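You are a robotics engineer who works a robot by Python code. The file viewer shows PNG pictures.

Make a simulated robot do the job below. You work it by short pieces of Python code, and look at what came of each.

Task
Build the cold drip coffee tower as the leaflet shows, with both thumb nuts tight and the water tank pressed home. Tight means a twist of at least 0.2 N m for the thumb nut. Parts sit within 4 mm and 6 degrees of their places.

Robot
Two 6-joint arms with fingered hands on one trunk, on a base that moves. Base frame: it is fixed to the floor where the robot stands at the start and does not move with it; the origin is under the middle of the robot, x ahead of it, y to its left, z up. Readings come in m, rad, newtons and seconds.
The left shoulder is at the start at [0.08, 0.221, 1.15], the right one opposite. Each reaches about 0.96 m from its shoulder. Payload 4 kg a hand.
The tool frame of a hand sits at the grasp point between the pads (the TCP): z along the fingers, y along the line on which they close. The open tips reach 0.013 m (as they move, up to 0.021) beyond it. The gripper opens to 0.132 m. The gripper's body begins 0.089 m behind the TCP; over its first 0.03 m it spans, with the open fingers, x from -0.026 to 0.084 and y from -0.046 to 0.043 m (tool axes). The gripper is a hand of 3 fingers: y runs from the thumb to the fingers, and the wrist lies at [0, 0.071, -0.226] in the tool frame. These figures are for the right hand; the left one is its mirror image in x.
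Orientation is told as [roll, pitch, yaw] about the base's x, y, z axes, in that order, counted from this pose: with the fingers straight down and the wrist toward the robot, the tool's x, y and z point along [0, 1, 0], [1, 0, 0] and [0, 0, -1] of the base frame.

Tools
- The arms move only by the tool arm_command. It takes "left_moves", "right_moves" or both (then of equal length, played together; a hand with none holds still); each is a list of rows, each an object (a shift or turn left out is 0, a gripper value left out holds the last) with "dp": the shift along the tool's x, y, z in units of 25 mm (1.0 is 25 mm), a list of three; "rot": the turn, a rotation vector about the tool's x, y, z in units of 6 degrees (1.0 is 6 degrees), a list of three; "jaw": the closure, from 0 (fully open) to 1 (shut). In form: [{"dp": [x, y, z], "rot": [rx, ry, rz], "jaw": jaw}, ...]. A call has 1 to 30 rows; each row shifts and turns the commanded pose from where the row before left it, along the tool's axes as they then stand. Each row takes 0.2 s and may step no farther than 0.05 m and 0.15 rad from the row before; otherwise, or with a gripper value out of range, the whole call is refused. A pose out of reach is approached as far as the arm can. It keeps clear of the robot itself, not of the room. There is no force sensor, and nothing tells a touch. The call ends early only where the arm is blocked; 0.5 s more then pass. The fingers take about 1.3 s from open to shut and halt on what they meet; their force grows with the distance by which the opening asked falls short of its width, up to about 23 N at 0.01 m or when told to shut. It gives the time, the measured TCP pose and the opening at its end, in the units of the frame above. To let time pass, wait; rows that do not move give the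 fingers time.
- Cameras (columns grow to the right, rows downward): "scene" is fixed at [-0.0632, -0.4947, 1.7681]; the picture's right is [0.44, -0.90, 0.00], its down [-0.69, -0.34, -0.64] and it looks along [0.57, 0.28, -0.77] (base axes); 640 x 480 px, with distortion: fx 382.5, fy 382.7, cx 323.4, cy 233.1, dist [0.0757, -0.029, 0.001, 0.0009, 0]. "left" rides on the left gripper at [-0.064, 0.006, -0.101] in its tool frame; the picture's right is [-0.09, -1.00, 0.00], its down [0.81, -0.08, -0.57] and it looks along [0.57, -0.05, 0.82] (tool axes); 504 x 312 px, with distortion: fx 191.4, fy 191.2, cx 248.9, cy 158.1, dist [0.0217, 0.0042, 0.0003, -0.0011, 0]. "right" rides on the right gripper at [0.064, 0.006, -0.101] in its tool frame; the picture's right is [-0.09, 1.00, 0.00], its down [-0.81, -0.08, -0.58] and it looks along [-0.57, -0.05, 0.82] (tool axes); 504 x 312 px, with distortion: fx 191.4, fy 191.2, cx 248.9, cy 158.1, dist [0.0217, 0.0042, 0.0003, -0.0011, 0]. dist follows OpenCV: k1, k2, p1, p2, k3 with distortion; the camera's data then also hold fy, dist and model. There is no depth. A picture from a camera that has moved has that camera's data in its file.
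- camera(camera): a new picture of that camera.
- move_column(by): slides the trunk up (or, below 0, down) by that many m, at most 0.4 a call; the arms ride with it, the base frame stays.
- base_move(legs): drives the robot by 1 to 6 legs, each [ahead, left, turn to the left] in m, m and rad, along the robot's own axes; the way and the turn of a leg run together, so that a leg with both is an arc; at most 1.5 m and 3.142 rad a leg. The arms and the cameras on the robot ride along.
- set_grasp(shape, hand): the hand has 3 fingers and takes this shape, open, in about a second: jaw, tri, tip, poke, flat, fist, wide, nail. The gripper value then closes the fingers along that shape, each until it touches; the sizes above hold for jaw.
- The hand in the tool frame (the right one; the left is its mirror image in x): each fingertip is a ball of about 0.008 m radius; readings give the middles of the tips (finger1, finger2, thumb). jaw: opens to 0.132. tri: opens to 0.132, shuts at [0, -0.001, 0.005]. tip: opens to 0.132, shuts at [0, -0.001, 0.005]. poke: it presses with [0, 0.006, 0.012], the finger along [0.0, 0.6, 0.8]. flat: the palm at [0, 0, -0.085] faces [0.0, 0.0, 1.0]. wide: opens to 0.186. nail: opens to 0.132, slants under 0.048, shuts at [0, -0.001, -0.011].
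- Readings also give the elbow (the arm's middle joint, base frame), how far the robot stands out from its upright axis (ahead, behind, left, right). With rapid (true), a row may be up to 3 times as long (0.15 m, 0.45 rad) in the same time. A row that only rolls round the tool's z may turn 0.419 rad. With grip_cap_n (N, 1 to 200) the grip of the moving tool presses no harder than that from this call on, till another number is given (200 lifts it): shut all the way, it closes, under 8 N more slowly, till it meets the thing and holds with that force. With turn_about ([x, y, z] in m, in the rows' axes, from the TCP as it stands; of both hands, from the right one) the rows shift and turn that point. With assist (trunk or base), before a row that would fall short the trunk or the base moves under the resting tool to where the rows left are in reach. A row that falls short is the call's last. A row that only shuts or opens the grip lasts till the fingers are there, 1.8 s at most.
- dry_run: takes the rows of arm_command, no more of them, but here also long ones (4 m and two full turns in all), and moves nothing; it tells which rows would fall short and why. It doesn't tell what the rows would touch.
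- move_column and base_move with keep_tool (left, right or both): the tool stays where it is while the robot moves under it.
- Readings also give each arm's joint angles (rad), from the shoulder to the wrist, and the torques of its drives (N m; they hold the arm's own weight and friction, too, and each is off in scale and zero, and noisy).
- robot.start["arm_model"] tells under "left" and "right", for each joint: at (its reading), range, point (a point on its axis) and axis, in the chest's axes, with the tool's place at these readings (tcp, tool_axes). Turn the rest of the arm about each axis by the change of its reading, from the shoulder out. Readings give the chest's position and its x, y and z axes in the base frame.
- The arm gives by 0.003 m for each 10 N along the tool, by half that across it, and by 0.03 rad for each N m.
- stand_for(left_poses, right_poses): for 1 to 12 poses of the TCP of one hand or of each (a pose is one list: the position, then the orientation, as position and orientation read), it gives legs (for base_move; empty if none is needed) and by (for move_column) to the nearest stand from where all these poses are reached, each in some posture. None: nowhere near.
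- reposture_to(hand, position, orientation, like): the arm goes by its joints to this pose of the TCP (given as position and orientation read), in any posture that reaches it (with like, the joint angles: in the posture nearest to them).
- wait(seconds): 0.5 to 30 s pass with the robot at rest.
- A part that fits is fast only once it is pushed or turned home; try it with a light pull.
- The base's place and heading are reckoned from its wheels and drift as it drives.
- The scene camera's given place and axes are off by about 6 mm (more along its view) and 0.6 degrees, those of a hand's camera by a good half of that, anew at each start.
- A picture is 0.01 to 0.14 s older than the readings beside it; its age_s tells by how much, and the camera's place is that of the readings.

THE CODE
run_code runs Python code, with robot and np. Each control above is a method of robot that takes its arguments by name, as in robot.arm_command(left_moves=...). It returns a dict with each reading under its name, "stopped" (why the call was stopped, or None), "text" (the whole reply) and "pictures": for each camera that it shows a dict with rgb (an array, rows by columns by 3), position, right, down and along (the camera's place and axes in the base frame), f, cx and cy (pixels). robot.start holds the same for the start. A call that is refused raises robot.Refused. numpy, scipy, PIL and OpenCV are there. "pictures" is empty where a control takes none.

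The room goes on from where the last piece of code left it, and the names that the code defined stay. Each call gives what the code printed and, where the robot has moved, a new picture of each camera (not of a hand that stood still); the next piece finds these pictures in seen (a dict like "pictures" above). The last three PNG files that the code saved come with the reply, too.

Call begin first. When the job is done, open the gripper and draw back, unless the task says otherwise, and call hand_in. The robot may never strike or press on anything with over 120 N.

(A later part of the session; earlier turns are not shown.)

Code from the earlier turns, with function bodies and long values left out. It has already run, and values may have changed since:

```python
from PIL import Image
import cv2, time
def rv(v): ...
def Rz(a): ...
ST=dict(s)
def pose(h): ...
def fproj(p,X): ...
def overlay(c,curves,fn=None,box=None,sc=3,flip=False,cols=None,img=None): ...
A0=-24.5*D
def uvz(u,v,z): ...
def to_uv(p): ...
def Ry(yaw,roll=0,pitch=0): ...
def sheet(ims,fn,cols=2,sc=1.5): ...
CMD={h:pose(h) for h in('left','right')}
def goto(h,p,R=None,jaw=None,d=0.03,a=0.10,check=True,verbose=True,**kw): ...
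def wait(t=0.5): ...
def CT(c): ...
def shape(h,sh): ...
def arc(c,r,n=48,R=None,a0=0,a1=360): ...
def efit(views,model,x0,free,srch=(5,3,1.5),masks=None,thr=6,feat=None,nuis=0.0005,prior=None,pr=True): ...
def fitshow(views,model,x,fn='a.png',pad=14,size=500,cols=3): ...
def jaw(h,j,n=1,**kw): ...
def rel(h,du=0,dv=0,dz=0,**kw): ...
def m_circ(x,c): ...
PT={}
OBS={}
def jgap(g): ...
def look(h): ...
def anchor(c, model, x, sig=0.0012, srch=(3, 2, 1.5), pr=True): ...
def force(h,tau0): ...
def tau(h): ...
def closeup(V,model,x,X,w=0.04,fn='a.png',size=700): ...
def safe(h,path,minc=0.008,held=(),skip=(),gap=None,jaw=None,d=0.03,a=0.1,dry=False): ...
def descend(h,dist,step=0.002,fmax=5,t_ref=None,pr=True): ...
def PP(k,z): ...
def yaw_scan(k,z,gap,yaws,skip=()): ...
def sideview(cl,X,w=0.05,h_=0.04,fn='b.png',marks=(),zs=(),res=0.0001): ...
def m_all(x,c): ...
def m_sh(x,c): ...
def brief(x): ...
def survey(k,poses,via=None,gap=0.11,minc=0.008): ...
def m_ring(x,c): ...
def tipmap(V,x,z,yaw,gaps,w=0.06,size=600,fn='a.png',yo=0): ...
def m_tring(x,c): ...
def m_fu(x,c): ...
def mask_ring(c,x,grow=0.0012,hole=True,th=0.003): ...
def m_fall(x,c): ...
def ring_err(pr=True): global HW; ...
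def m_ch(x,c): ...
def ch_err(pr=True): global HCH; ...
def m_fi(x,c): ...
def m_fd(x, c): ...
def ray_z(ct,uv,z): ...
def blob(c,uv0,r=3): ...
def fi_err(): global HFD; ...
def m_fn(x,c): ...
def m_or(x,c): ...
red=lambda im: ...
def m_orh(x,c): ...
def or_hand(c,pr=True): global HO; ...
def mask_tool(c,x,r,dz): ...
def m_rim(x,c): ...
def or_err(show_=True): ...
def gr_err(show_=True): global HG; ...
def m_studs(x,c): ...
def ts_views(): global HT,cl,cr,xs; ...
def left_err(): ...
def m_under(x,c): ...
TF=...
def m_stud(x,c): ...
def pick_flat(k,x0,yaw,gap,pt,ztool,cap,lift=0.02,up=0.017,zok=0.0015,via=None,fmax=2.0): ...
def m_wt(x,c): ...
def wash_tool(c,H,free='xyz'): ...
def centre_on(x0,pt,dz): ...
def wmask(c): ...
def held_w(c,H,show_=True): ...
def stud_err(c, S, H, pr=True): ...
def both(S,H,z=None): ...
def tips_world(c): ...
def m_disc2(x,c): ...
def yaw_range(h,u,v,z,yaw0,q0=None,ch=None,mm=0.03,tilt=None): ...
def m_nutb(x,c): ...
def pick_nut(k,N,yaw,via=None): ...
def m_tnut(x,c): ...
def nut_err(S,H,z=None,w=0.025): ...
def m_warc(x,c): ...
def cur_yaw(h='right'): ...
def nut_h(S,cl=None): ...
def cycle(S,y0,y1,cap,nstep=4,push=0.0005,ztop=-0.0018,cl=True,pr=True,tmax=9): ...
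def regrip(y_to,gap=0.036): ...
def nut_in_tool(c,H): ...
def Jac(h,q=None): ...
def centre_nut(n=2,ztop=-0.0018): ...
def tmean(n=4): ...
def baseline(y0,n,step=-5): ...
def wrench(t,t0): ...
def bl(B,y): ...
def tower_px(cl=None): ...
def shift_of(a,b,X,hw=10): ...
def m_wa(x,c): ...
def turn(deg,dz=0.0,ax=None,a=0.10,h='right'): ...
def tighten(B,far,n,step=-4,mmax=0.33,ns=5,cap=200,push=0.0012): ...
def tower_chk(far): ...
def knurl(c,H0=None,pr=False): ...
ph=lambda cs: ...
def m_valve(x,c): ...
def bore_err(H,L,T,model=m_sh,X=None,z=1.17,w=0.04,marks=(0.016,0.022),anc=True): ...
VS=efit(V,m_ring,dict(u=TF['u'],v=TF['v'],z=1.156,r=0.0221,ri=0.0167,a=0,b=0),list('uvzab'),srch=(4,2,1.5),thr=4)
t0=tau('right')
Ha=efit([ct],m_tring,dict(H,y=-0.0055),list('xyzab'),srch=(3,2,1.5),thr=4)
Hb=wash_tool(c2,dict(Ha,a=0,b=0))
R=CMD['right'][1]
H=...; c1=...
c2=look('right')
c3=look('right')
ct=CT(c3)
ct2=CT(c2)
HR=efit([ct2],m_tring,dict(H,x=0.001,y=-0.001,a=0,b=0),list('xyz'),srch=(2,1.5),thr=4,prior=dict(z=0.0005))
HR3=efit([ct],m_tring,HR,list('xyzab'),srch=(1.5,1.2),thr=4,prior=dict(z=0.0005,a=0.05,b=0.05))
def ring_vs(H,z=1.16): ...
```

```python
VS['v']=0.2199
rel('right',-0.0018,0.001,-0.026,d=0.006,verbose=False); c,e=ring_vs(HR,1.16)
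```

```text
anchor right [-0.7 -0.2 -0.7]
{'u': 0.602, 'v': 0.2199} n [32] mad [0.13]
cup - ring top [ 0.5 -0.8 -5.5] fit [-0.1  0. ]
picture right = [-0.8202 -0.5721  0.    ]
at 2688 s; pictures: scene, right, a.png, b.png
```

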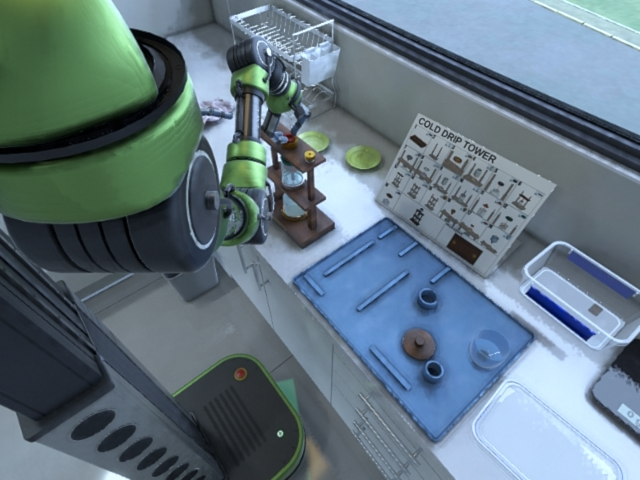

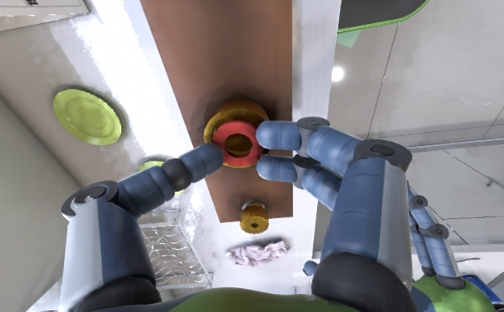

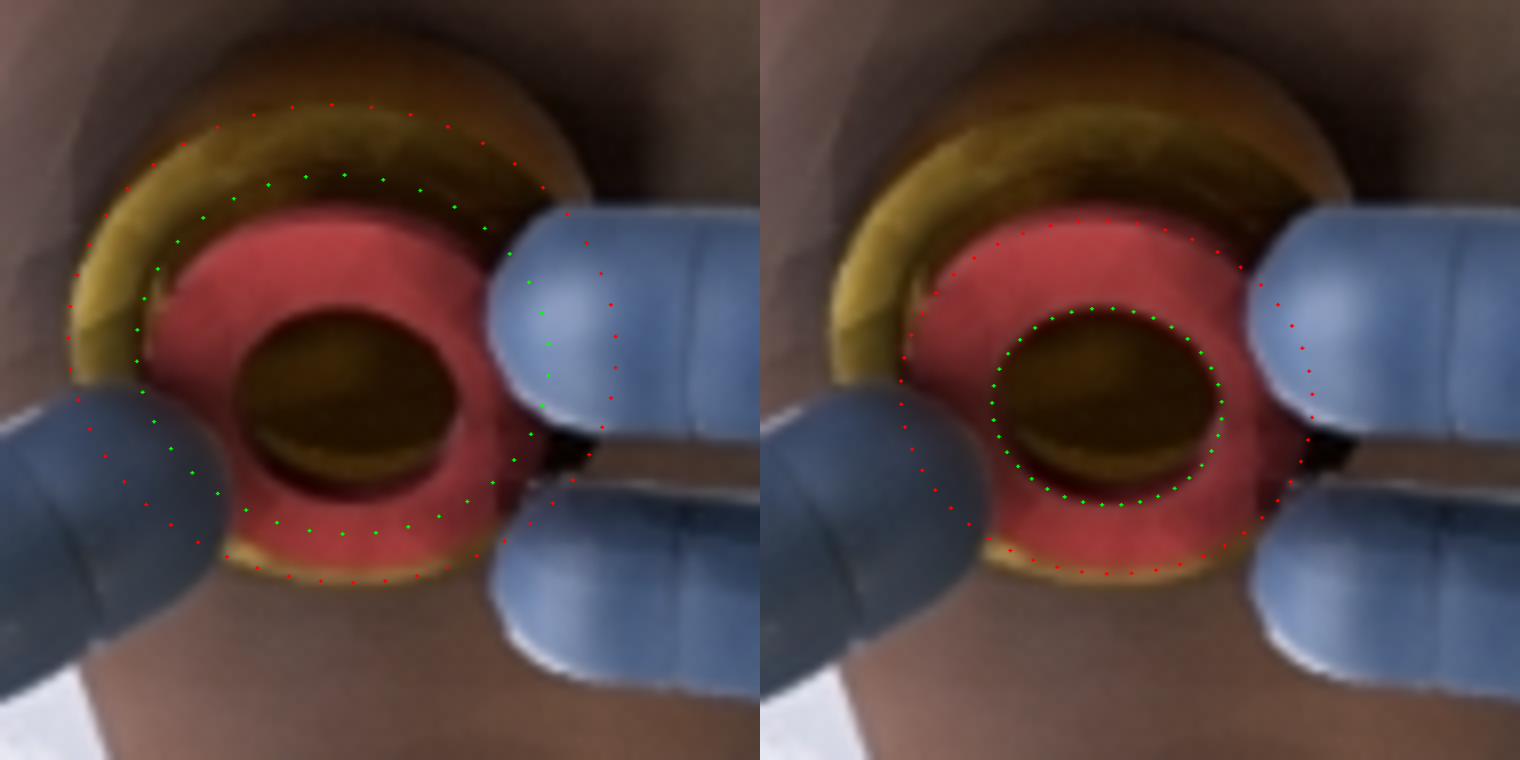

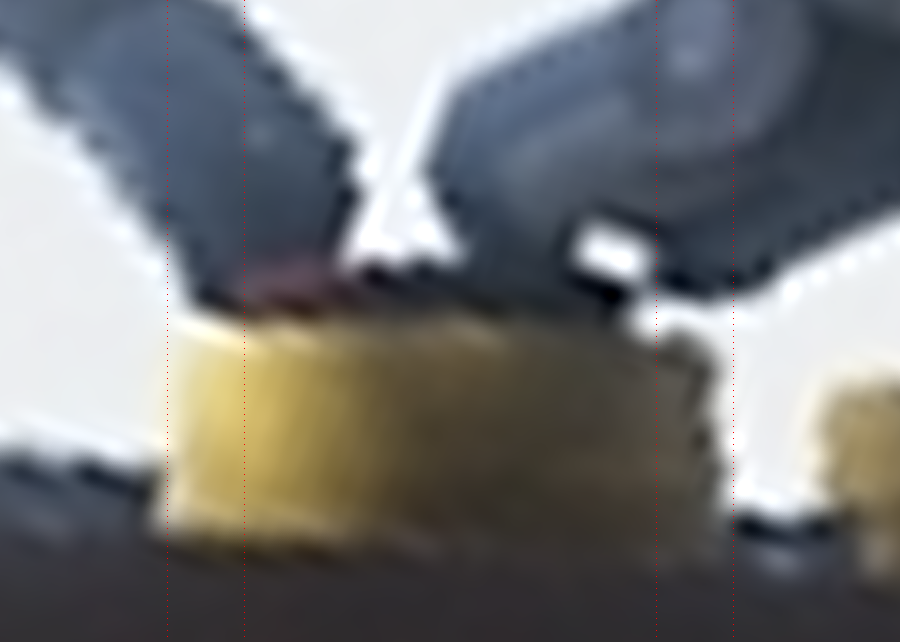

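```python
t0=tau('right'); rel('right',0.0004,-0.0006,0,verbose=False); ok=descend('right',0.0036,0.0012,2.0,t0); c,e=ring_vs(HR,1.16); print(ST['right_fingertips'])
```

```text
down 1.2 z 1.1571 F [ 0.4  0.2 -0.2] res [ 0.8  1.8 -1.2]
down 2.4 z 1.1564 F [ 0.  -0.4 -0.6] res [ 1.2  0.9 -0.7]
down 3.6 z 1.1563 F [ 0.4 -0.6 -2.9] res [1.1 0.7 0.4]
anchor right [ 0.8 -0.3 -0.4]
{'u': 0.6021, 'v': 0.2201} n [33] mad [0.13]
cup - ring top [-0.7 -0.3 -2.3] fit [-0.1  0.2]
picture right = [-0.8198 -0.5726  0.    ]
[[0.0122, 0.0182, -0.0113], [-0.0121, 0.0173, -0.0108], [0.0005, -0.0189, -0.0136]]
at 2692 s; pictures: scene, a.png, b.png
```

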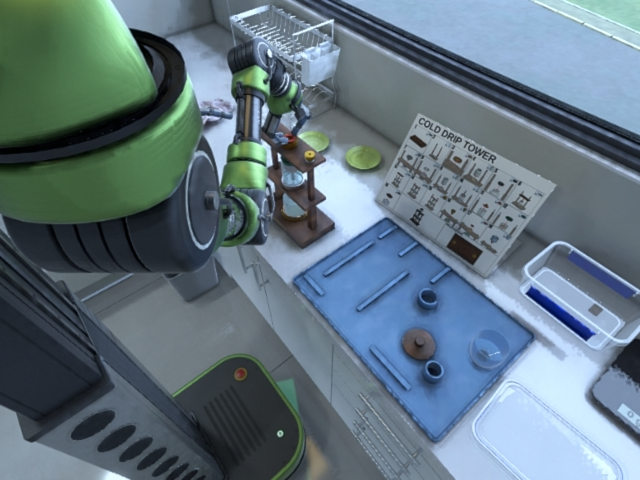

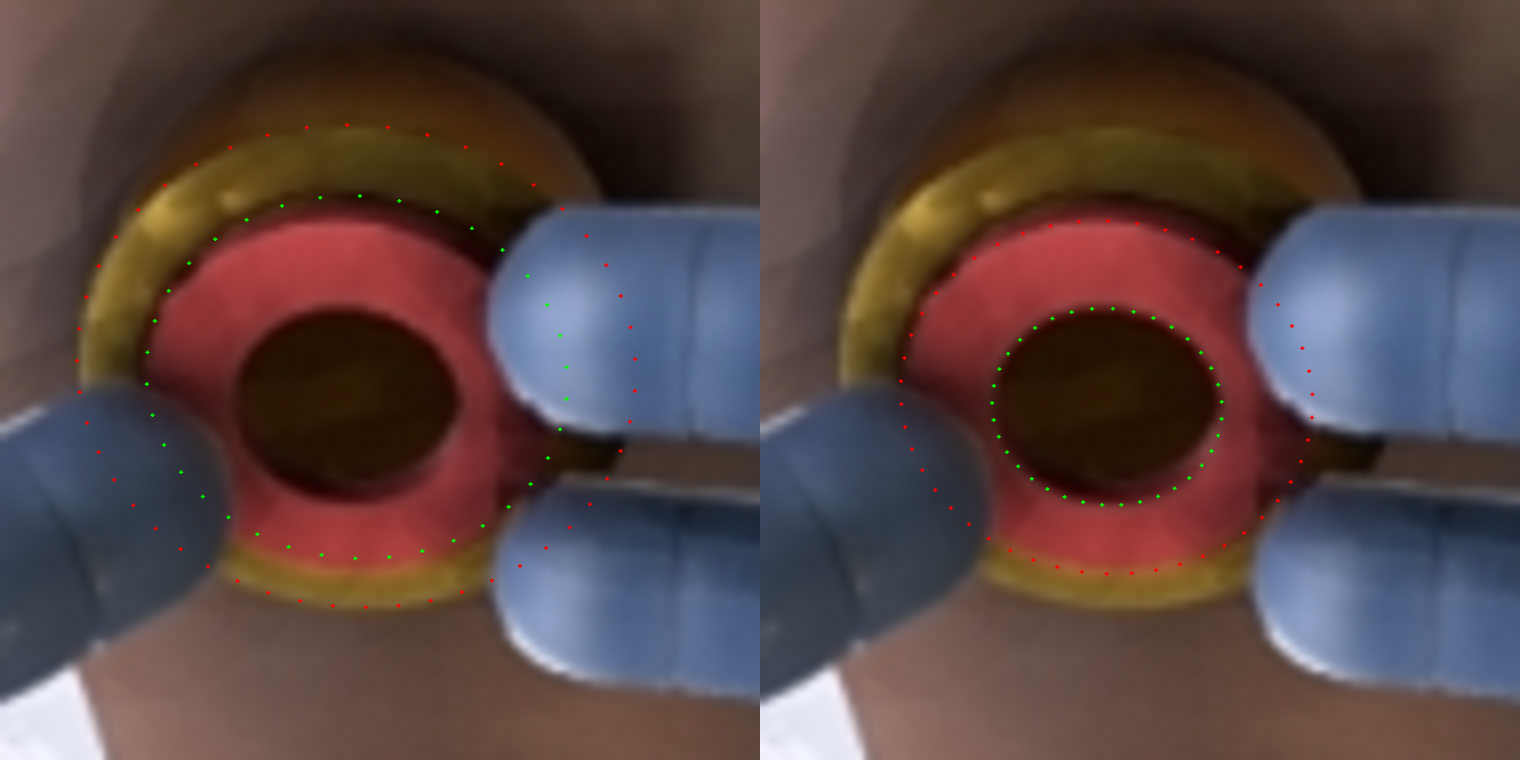

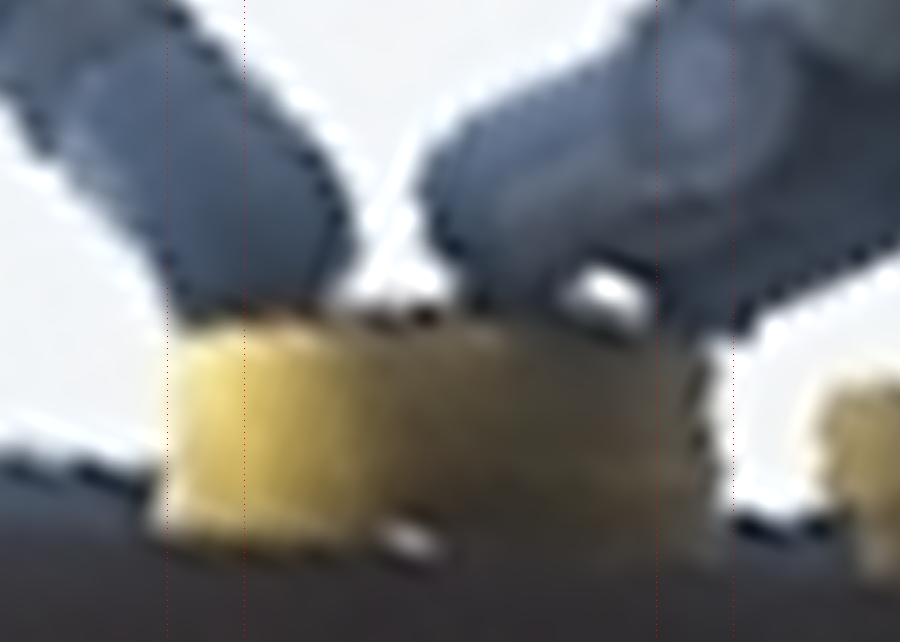

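```python
rel('right',-0.0006,-0.0001,0.0007,verbose=False); wait(0.6); c1=look('right')
jaw('right',jgap(0.034),2); wait(0.8); c2=look('right'); rel('right',0,0,0.025,d=0.008); wait(0.6); c3=look('right')
sheet([c['rgb'][90:190,185:305] for c in(c1,c2,c3)],'b.png',3,5)
```

```text
gap 0.0345 [[0.0132, 0.0257, -0.0113], [-0.0118, 0.0258, -0.0105], [-0.0003, -0.0268, -0.0123]]
r uvz [0.6005 0.2204 1.1788] rpy [ -0.1   0.2 177.7] gap 0.0344 q [-0.87  0.62  1.48 -0.53 -1.62 -2.39] res [ 0.2  0.2 -2.8] [ 0.06 -0.15 -0.17]
at 2697 s; pictures: scene, right, b.png
```

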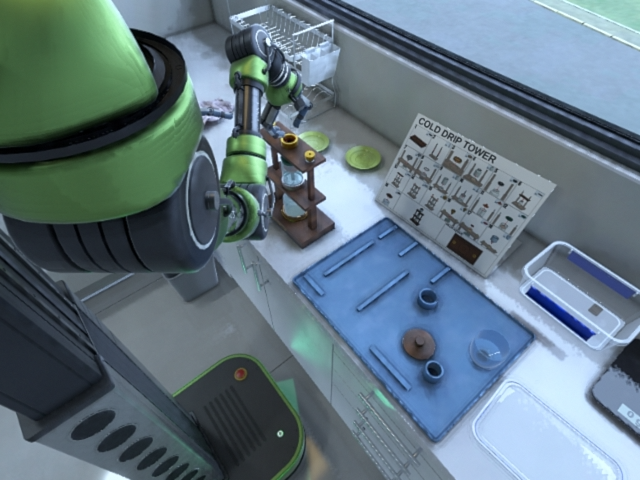

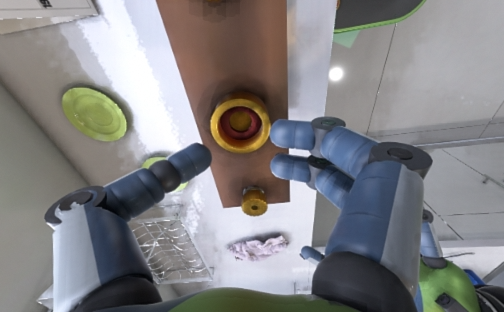

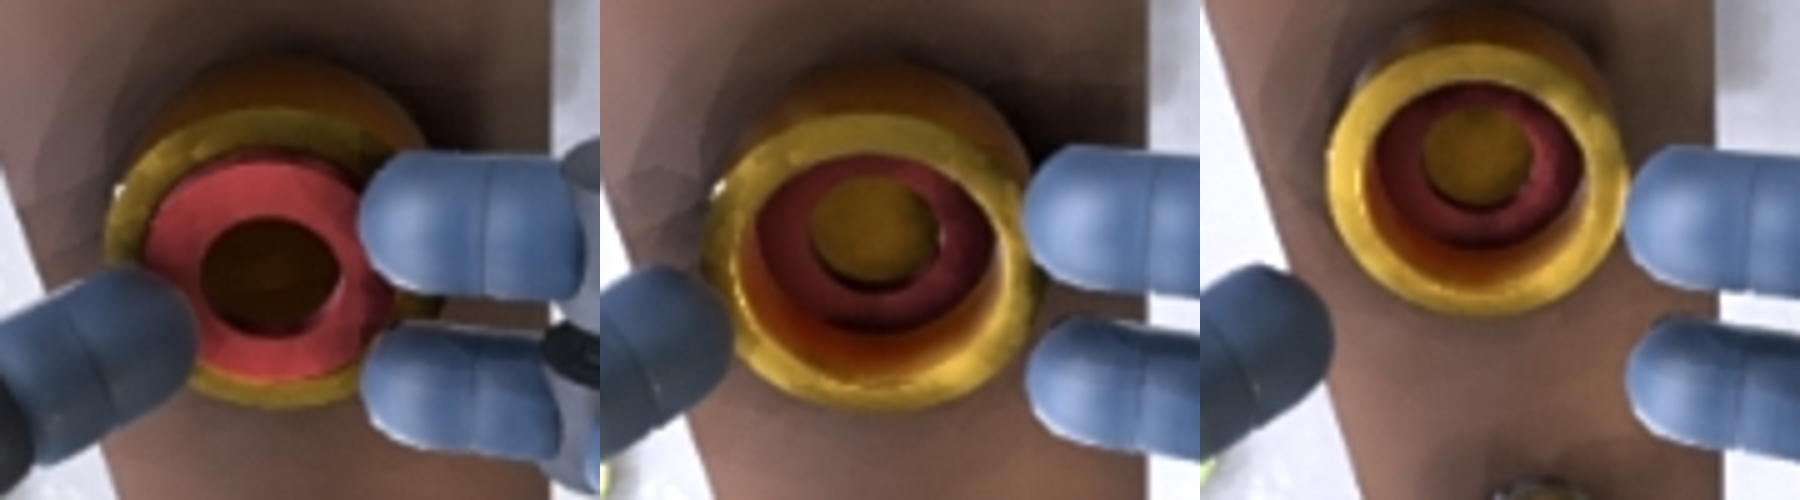

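```python
def m_hole(x,c):
    R=Rz(A0)@rv([x.get('a',0),x.get('b',0),0]); return [arc(uvz(x['u'],x['v'],x['z']),0.009,36,R)]
V=[anchor(cc,m_sh,TF) for cc in (c2,c3)]
RS=efit(V,m_hole,dict(u=VS['u'],v=VS['v'],z=1.1465,a=0,b=0),list('uvz'),srch=(3,2,1.5),thr=3,masks=[None,None],prior=dict(v=0.0004)); fitshow(V,m_hole,RS,'c.png',pad=20)
safe('right',[(uvz(0.60,0.22,1.21),Ry(175)),(uvz(0.55,0.0,1.21),Ry(170)),(uvz(0.6,-0.3,1.07),Ry(125))],gap=0.035,minc=0.004)
shape('right','jaw'); print(brief(PT['tank']), OBS['t_tank']); yaw_scan('tank',0.93,0.10,range(40,150,15))
```

```text
anchor right [ 0.1  1.1 -0.9]
anchor right [-0.4 -1.  -0.7]
{'u': 0.6024, 'v': 0.2196, 'z': 1.1468} n [36, 35] mad [0.13, 0.13]
[('valve', 'tip', 0.029), ('nutR', 'tip', 0.034), ('stud-1', 'tip', 0.042)] margin 0.14
r uvz [ 0.5986 -0.2992  1.0695] rpy [ -0.1   0.1 125.2] gap 0.0344 q [ 0.08  0.08  1.95 -0.52 -1.54 -2.38] res [-1.4  0.8 -0.5] [-0.03 -0.16  0.23]
jaw 0.1313 [[0.0125, 0.073, 0.0056], [-0.0123, 0.0728, 0.0069], [-0.0004, -0.0704, 0.0052]]
{'u': 0.6777, 'v': -0.4341, 'z': 0.9321, 'r': 0.0388} ('cyl', array([ 0.4367, -0.6761,  0.    ]), 0.03983427375030586, 0.85, 0.9331065930504413)
40 ok 0.36 [('holderV', 'tip', 0.102), ('holderF', 'tip', 0.115), ('t_lid', 'tip', 0.121)]
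55 ok 0.42 [('holderF', 'tip', 0.106), ('t_lid', 'tip', 0.108), ('holderV', 'tip', 0.116)]
70 ok 0.53 [('t_lid', 'tip', 0.096), ('holderF', 'dip', 0.101), ('t_knob', 'tip', 0.114)]
85 ok 0.66 [('t_lid', 'tip', 0.085), ('t_knob', 'tip', 0.101), ('holderF', 'dip', 0.101)]
100 ok 0.8 [('t_lid', 'tip', 0.078), ('holderV', 'tip', 0.089), ('t_knob', 'tip', 0.092)]
115 ok 0.84 [('t_lid', 'tip', 0.075), ('holderV', 'tip', 0.077), ('t_knob', 'tip', 0.088)]
130 ok 0.52 [('holderV', 'tip', 0.069), ('t_lid', 'tip', 0.076), ('t_knob', 'tip', 0.09)]
145 ok 0.16 [('holderV', 'tip', 0.065), ('t_lid', 'tip', 0.075), ('t_knob', 'tip', 0.088)]
at 2703 s; pictures: scene, right, c.png
```

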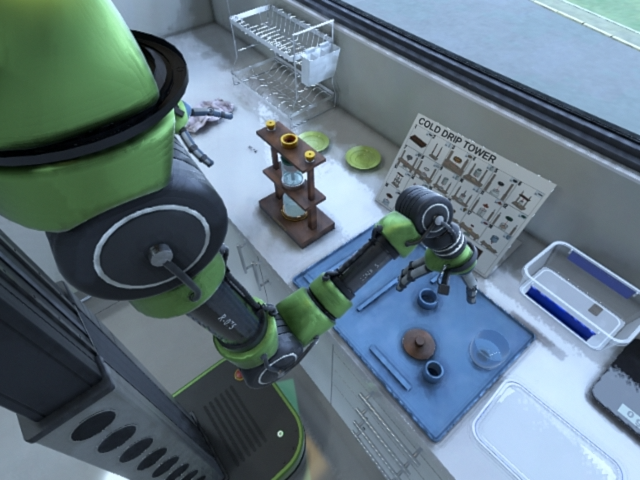

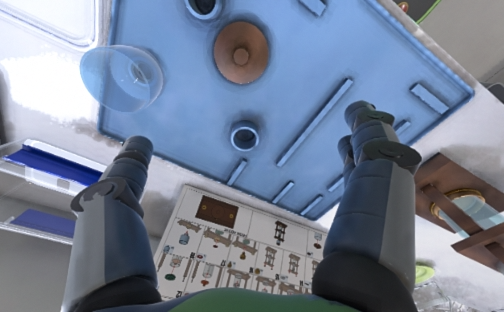

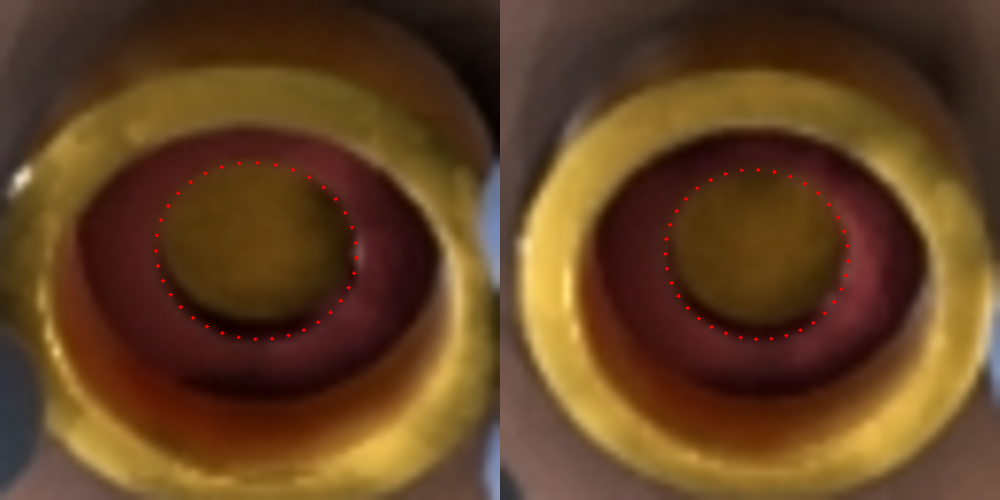

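```python
V=survey('tank',[(0,0,0.985,120),(0,0,0.985,65),(-0.10,-0.0,0.95,90),(-0.06,-0.08,0.945,130)],gap=0.12,minc=0.006)
TK=dict(u=0.6777,v=-0.4341,z=0.9321,r=0.0388)
closeup(V,m_circ,TK,uvz(TK['u'],TK['v'],0.90),0.065,'a.png',480)
```

```text
[('t_tank', 'tip', 0.047), ('holderV', 'tip', 0.107), ('t_knob', 'tip', 0.115)] margin 0.51
r uvz [ 0.6772 -0.4331  0.983 ] rpy [  0.   -0.1 120.1] gap 0.121 q [ 0.33  0.34  1.35 -0.48 -1.17 -2.35] res [-0.6  1.1 -2. ] [0.1  0.06 0.07]
[('t_tank', 'tip', 0.046), ('holderV', 'tip', 0.11), ('t_knob', 'tip', 0.116)] margin 0.33
r uvz [ 0.6779 -0.4344  0.9853] rpy [-0.1  0.2 64.7] gap 0.121 q [ 0.29  0.53  1.06 -0.7  -1.68 -1.46] res [ 0.2 -0.3  0.3] [-0.2  -0.03 -0.28]
[('t_tank', 'tip', 0.032), ('holderV', 'tip', 0.047), ('t_knob', 'tip', 0.068)] margin 0.37
r uvz [ 0.5782 -0.4348  0.9505] rpy [ 0.2 -0.1 90.2] gap 0.121 q [ 0.36  0.16  1.5  -0.65 -1.42 -1.91] res [ 0.4 -0.7  0.5] [0.06 0.23 0.16]
[('holderV', 'tip', 0.044), ('t_tank', 'tip', 0.047), ('t_knob', 'tip', 0.075)] margin 0.26
r uvz [ 0.6177 -0.5152  0.9464] rpy [  0.1   0.2 129.8] gap 0.121 q [ 0.56  0.26  1.35 -0.25 -0.95 -2.74] res [-0.  -1.1  1.4] [-0.21 -0.02 -0.25]
at 2714 s; pictures: scene, right, a.png
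```

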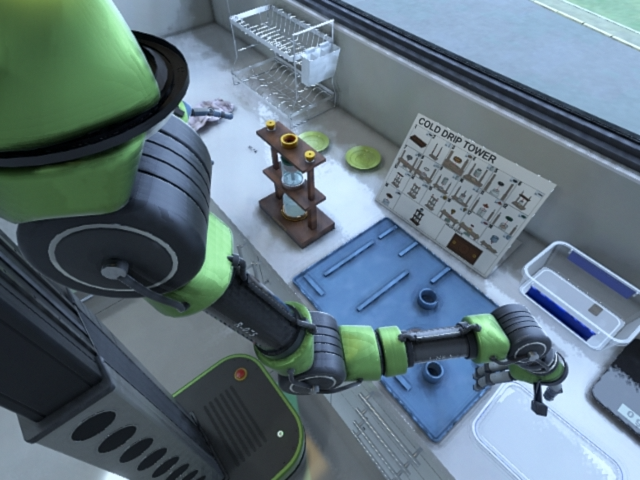

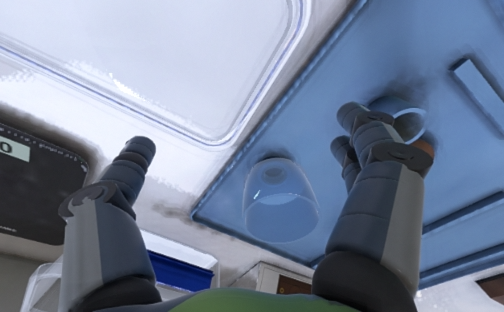

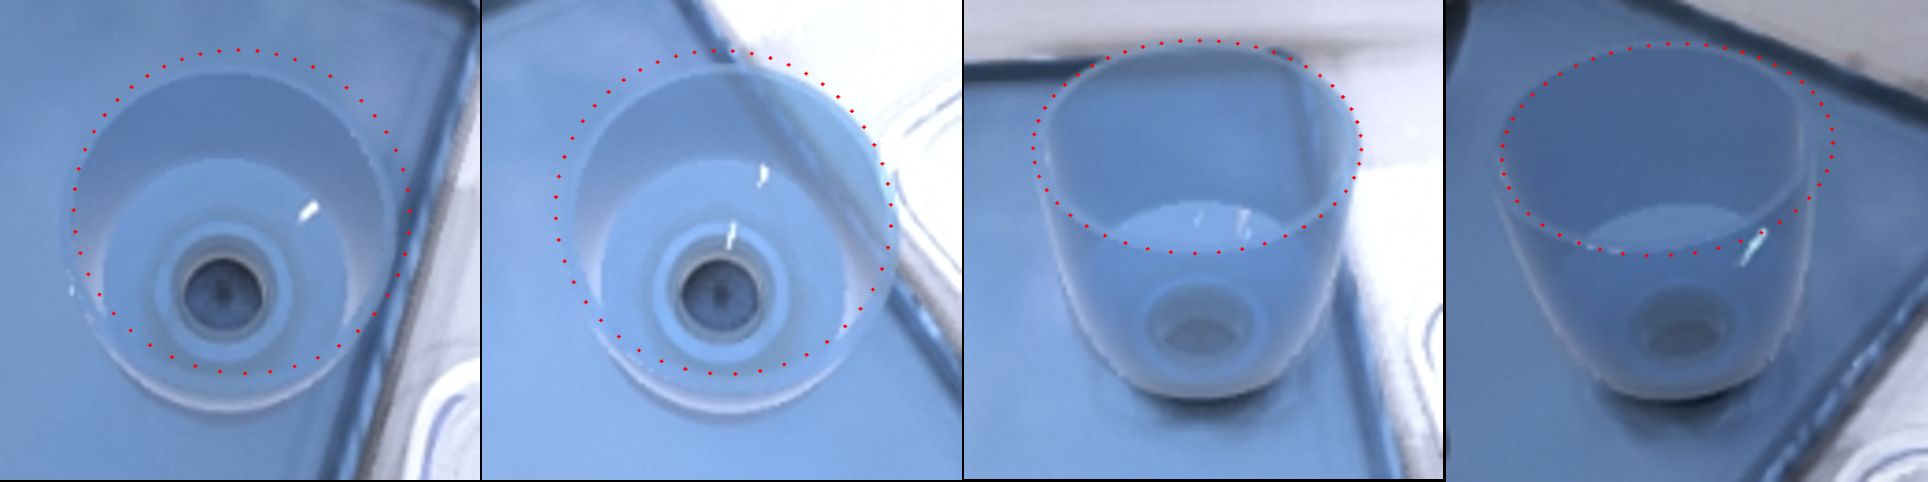

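```python
def m_tank(x,c):
    o=uvz(x['u'],x['v'],x['z']); return [arc(o,x['r'],48),arc(o,x['ri'],48)]
TK=efit(V,m_tank,dict(u=0.673,v=-0.434,z=0.932,r=0.038,ri=0.036),['u','v','z','r','ri'],srch=(2.5,1.5,1.2),thr=2.5)
def m_tank2(x,c):
    o=uvz(x['u'],x['v'],0); return [arc(o+[0,0,x['z']],x['r'],36),arc(o+[0,0,x['zb']],x['r'],36),arc(o+[0,0,x['zs']],x['rs'],24)]
TK.update(zb=0.870,zs=0.860,rs=0.012)
closeup(V,m_tank2,TK,uvz(TK['u'],TK['v'],0.90),0.055,'a.png',480)
closeup(V[2:],m_tank2,TK,uvz(TK['u'],TK['v'],0.885),0.05,'b.png',800)
```

```text
{'u': 0.6729, 'v': -0.4333, 'z': 0.9332, 'r': 0.0383, 'ri': 0.0355} n [85, 91, 63, 45] mad [0.19, 0.17, 0.43, 0.3]
at 2714 s; pictures: a.png, b.png
```

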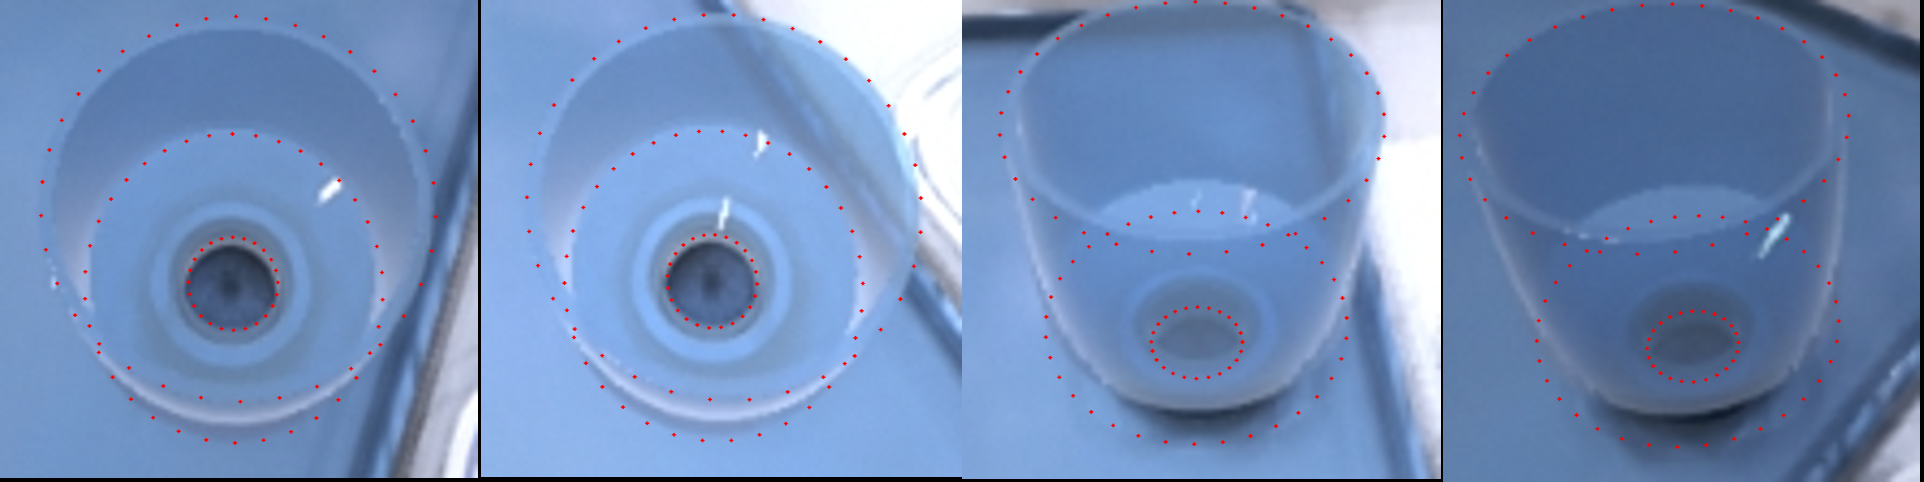

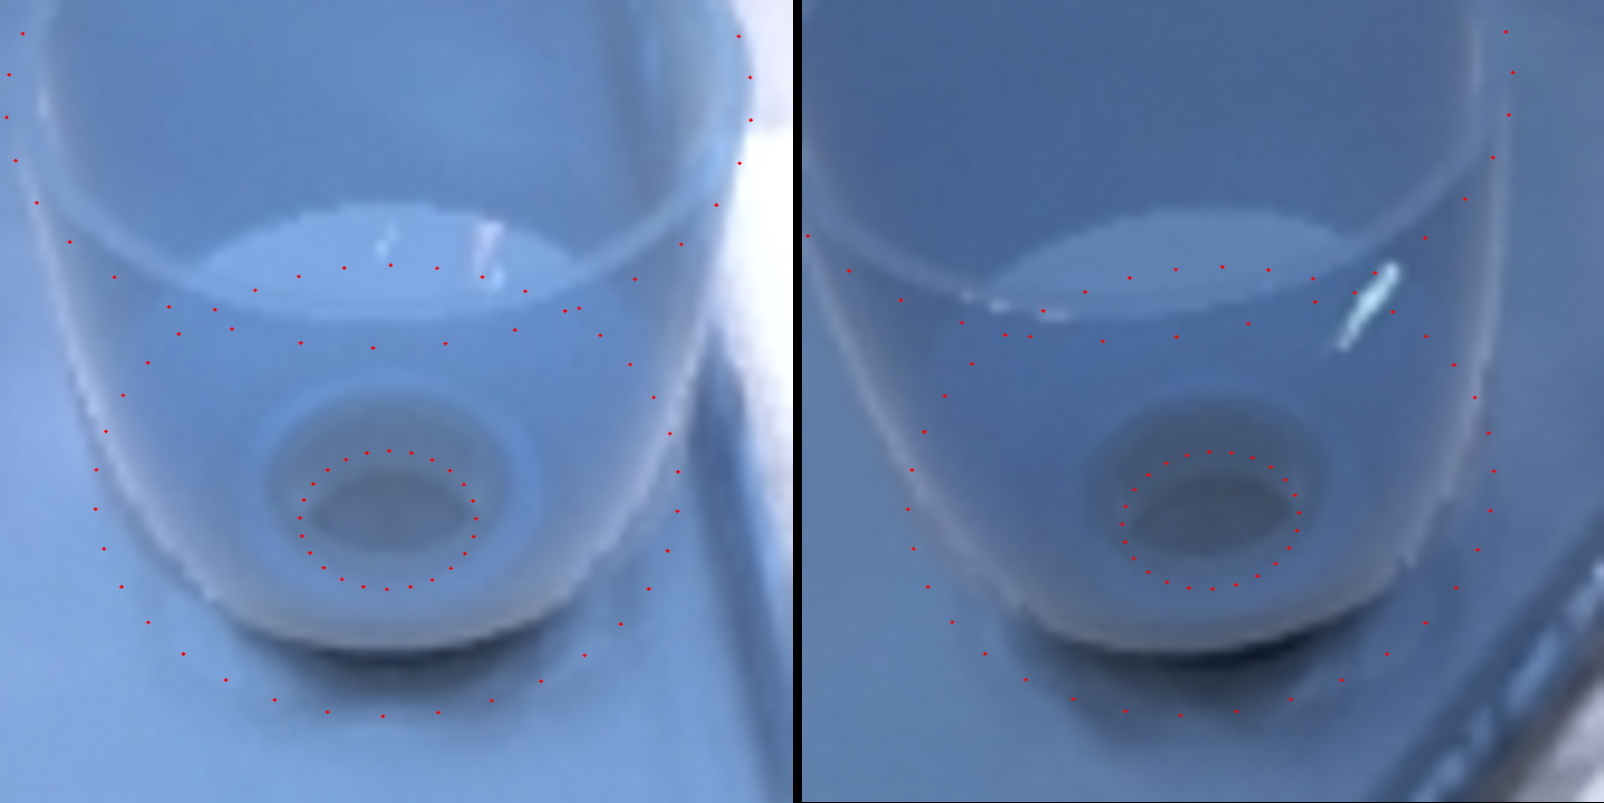

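```python
TK['z']=0.9338; PT['tank'].update(u=TK['u'],v=TK['v'],z=TK['z'],r=0.038)
R=Ry(112); pt=np.array([0,0.0008,0]); zt=TK['z']-0.0135
safe('right',[(uvz(0.62,-0.51,0.985),Ry(125)),(PP('tank',0.985)-R@pt,R)],jaw=jgap(0.098),gap=0.098,minc=0.004,d=0.025); jaw('right',jgap(0.098),1)
safe('right',[(PP('tank',0.955)-R@pt,R)],minc=0.002,skip=('t_tank',),d=0.015); wait(0.6)
def centre_tank(dz):
    c=look('right'); x2=efit([c],m_tank,TK,['u','v'],thr=2.5,srch=(2.5,1.5,1.2)); d=uvz(x2['u'],x2['v'],0)-CMD['right'][1]@pt-c['tcp'][0]; d[2]=0; print(to_uv(d)*1e3)
    goto('right',CMD['right'][0]+[0.8*d[0],0.8*d[1],dz],verbose=False,d=0.006); wait(0.5); return c,x2
c,x2=centre_tank(-0.012); fitshow([c],m_tank,x2,'a.png',size=700); c,x2=centre_tank(-0.012); t0=tau('right')
ok=descend('right',pose('right')[0][2]-zt,0.004,3,t0); c1=look('right')
ct=CT(c1); ct['mask']=None; HT0=efit([ct],m_tring,dict(x=0,y=0.0008,z=-0.0135,r=TK['r'],ri=TK['ri'],a=0,b=0),list('xyz'),srch=(2.5,1.5,1.2),thr=2.5); fitshow([ct],m_tring,HT0,'c.png',size=800)
```

```text
[('t_tank', 'tip', 0.04), ('holderV', 'tip', 0.095), ('counter', 'tip', 0.102)] margin 0.31
r uvz [ 0.6728 -0.4341  0.9857] rpy [  0.1   0.  112.2] gap 0.0981 q [ 0.32  0.34  1.35 -0.54 -1.25 -2.22] res [-0.4  0.   0.7] [-0.04  0.11  0.22]
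gap 0.0987 [[0.0115, 0.0565, 0.005], [-0.012, 0.0573, 0.0064], [-0.0002, -0.0581, 0.0038]]
[('holderV', 'tip', 0.09), ('counter', 'tip', 0.092), ('t_lid', 'tip', 0.093)] margin 0.8
r uvz [ 0.6728 -0.4327  0.9546] rpy [  0.2  -0.1 112.2] gap 0.0987 q [ 0.32  0.34  1.26 -0.56 -1.17 -2.17] res [-0.4  1.4 -0.4] [0.02 0.26 0.22]
{'u': 0.6734, 'v': -0.433} n [89] mad [0.2]
[ 0.9583 -1.1122  0.    ]
{'u': 0.6732, 'v': -0.4328} n [80] mad [0.2]
[-0.2537  0.3902  0.    ]
down 4.0 z 0.9272 F [ 0.  -0.1 -0.4] res [0.3 0.3 0.4]
down 8.0 z 0.925 F [ 0.4  0.1 -0.5] res [-0.3 -0.5  2.2]
down 10.7 z 0.9208 F [ 0.6 -0.3 -2.1] res [ 0.2 -0.8  0.7]
{'x': -0.0002, 'y': 0.0013, 'z': -0.0133} n [76] mad [0.2]
at 2725 s; pictures: scene, right, a.png, c.png
```

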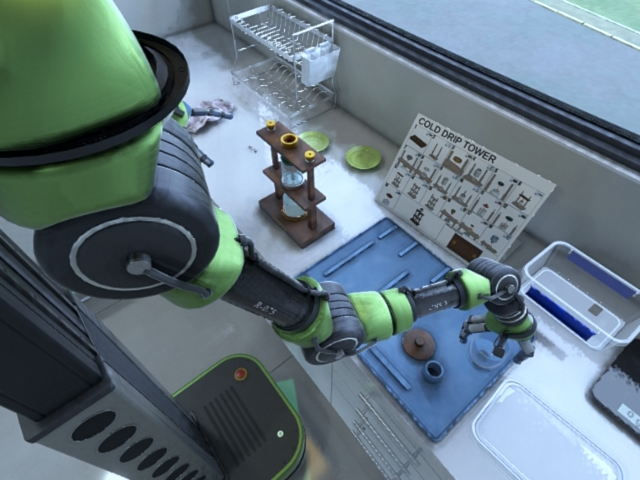

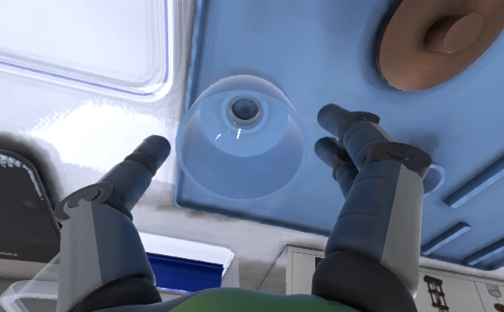

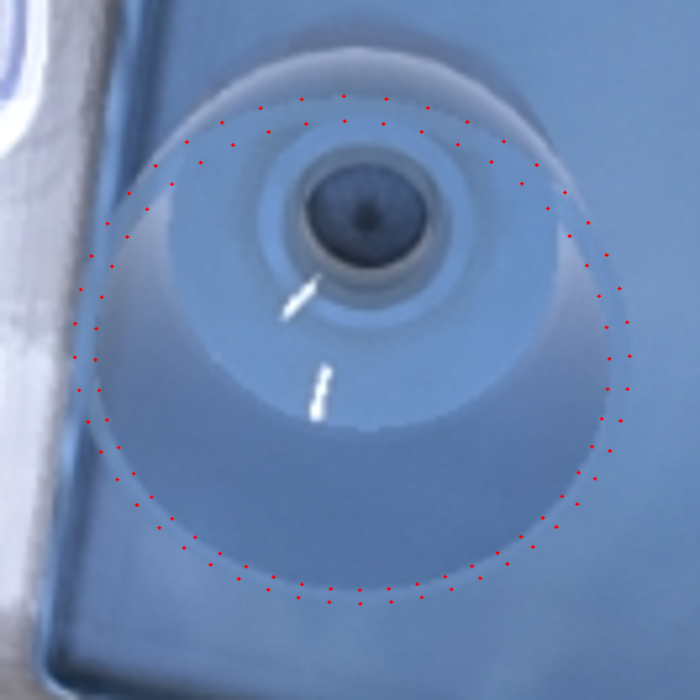

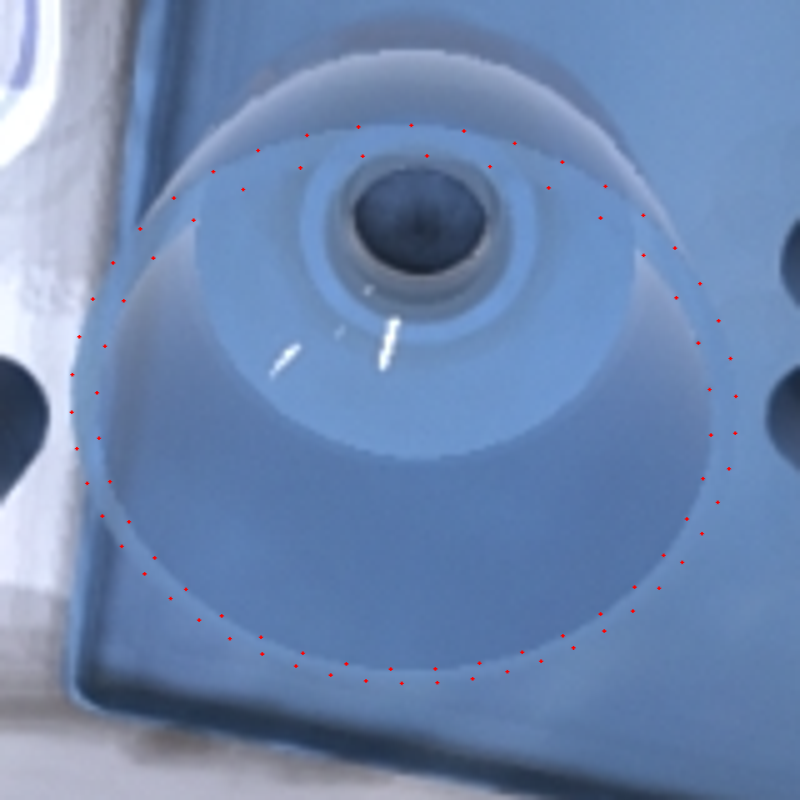

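```python
jaw('right',1.0,3,grip_cap_n=10); wait(0.5); c2=look('right'); t0=tau('right')
for i in range(2):
    rel('right',0,0,0.006,d=0.004,verbose=False); wait(0.5); print(force('right',t0),ST['right_fingertips'])
rel('right',0,0,0.035,d=0.008); wait(0.6); c3=look('right')
def m_ttank(x,c):
    R=rv([x.get('a',0),x.get('b',0),0]); o=np.array([x['x'],x['y'],x['z']])
    return [arc(o,x['r'],48,R),arc(o,x['ri'],48,R),arc(o+R[:,2]*x['h1'],x['ri'],24,R,110,250),arc(o+R[:,2]*x['h2'],x['r2'],16,R,100,260)]
ct=CT(c1); ct['mask']=None
HT0=efit([ct],m_ttank,dict(HT0,h1=0.048,h2=0.076,r2=0.0125),['x','y','z','h1','h2','r2'],srch=(3,2,1.5),thr=2.5)
ct=CT(c3); ct['mask']=None; HT=efit([ct],m_ttank,HT0,list('xyzab'),srch=(3,2,1.5),thr=2.5); fitshow([ct],m_ttank,HT,'c.png',size=800)
sheet([c['rgb'][50:220,150:340] for c in(c1,c2,c3)],'b.png',3,3)
```

```text
gap 0.0686 [[0.0124, 0.044, 0.0059], [-0.0125, 0.0436, 0.0052], [0.0005, -0.0414, 0.0045]]
[-0.2 -0.1 -0.5] [[0.0118, 0.0429, 0.0048], [-0.0125, 0.0436, 0.0052], [-0.0006, -0.0432, 0.004]]
[-0.1  0.1  0.1] [[0.0118, 0.0429, 0.0048], [-0.0125, 0.0436, 0.0052], [-0.0006, -0.0432, 0.004]]
r uvz [ 0.6751 -0.4348  0.9679] rpy [  0.1  -0.1 112.2] gap 0.0685 q [ 0.32  0.35  1.29 -0.55 -1.2  -2.19] res [ 1.5 -0.7  0.8] [0.06 0.05 0.13]
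{'x': -0.0003, 'y': 0.0013, 'z': -0.0132, 'h1': 0.0525, 'h2': 0.0824, 'r2': 0.0127} n [128] mad [0.14]
{'x': 0.0002, 'y': 0.0024, 'z': -0.0137, 'a': 0.0102, 'b': -0.013} n [131] mad [0.13]
at 2732 s; pictures: scene, right, c.png, b.png
```

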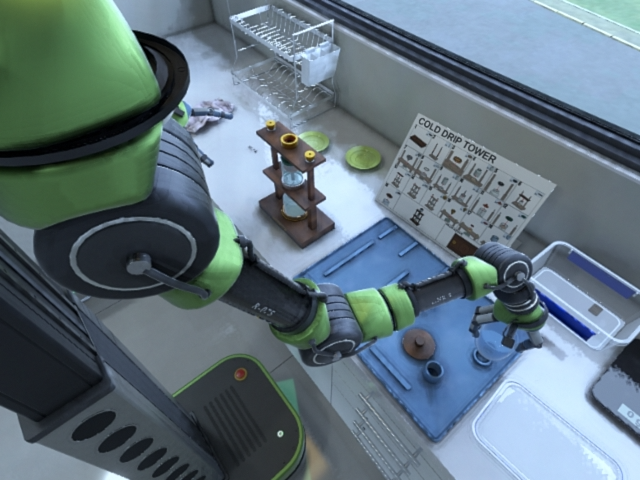

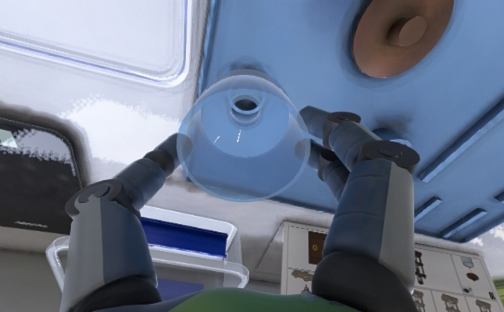

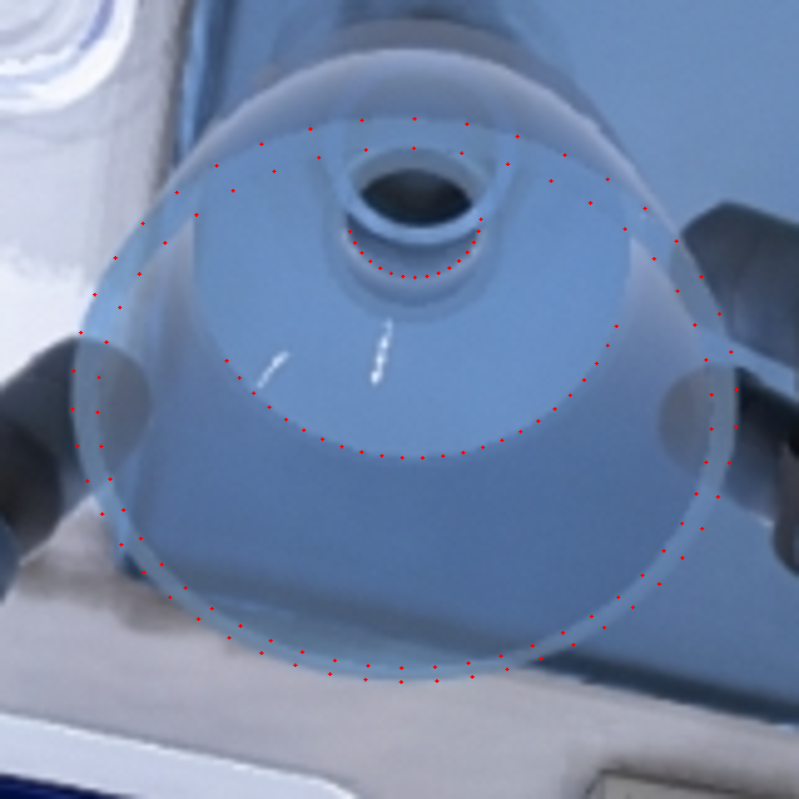

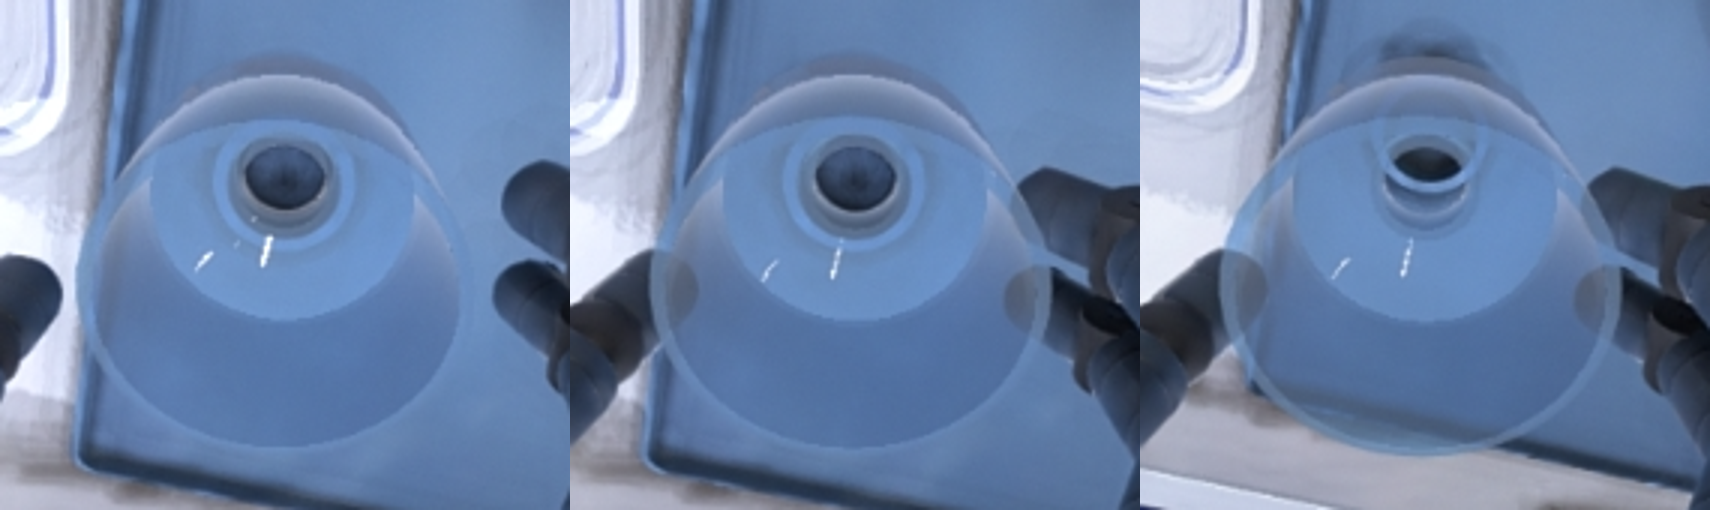

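```python
OBS.pop('t_tank',None); OBS['holderT']=(uvz(0.673,-0.433,0.85),uvz(0.673,-0.433,0.855),0.022)
heldT=[((0,0.002,0.0),0.041),((0,0.002,0.025),0.04),((0,0.002,0.052),0.018)]
safe('right',[(uvz(0.66,-0.41,1.03),Ry(118)),(uvz(0.57,-0.17,1.13),Ry(165)),(uvz(0.535,0.02,1.225),Ry(185)),(uvz(0.535,0.2,1.24),Ry(182)),(uvz(0.604,0.22,1.24),Ry(178))],d=0.025,gap=0.07,held=heldT,minc=0.004)
c,cl,a,e=bore_err(HT,0.079,VS,z=1.18,w=0.05,marks=(0.0167,0.022,0.038))
overlay(a,[l[0] for l in m_ring(VS,a)],'a.png',(160,50,330,210),6);
```

```text
[('valve', 'held', 0.011), ('topshelf', 'held', 0.031), ('nutR', 'held', 0.038)] margin 0.14
r uvz [0.6056 0.2192 1.2406] rpy [  0.   -0.1 177.9] gap 0.0683 q [-0.86  0.7   1.53 -0.54 -1.73 -2.47] res [ 1.6 -0.8  0.6] [ 0.    0.11 -0.12]
anchor right [-0.2 -1.  -0.1]
target - point [ -2.5  -1.1 -19.3]
picture right = [-0.8195 -0.5731  0.    ]
at 2741 s; pictures: scene, right, b.png, a.png
```

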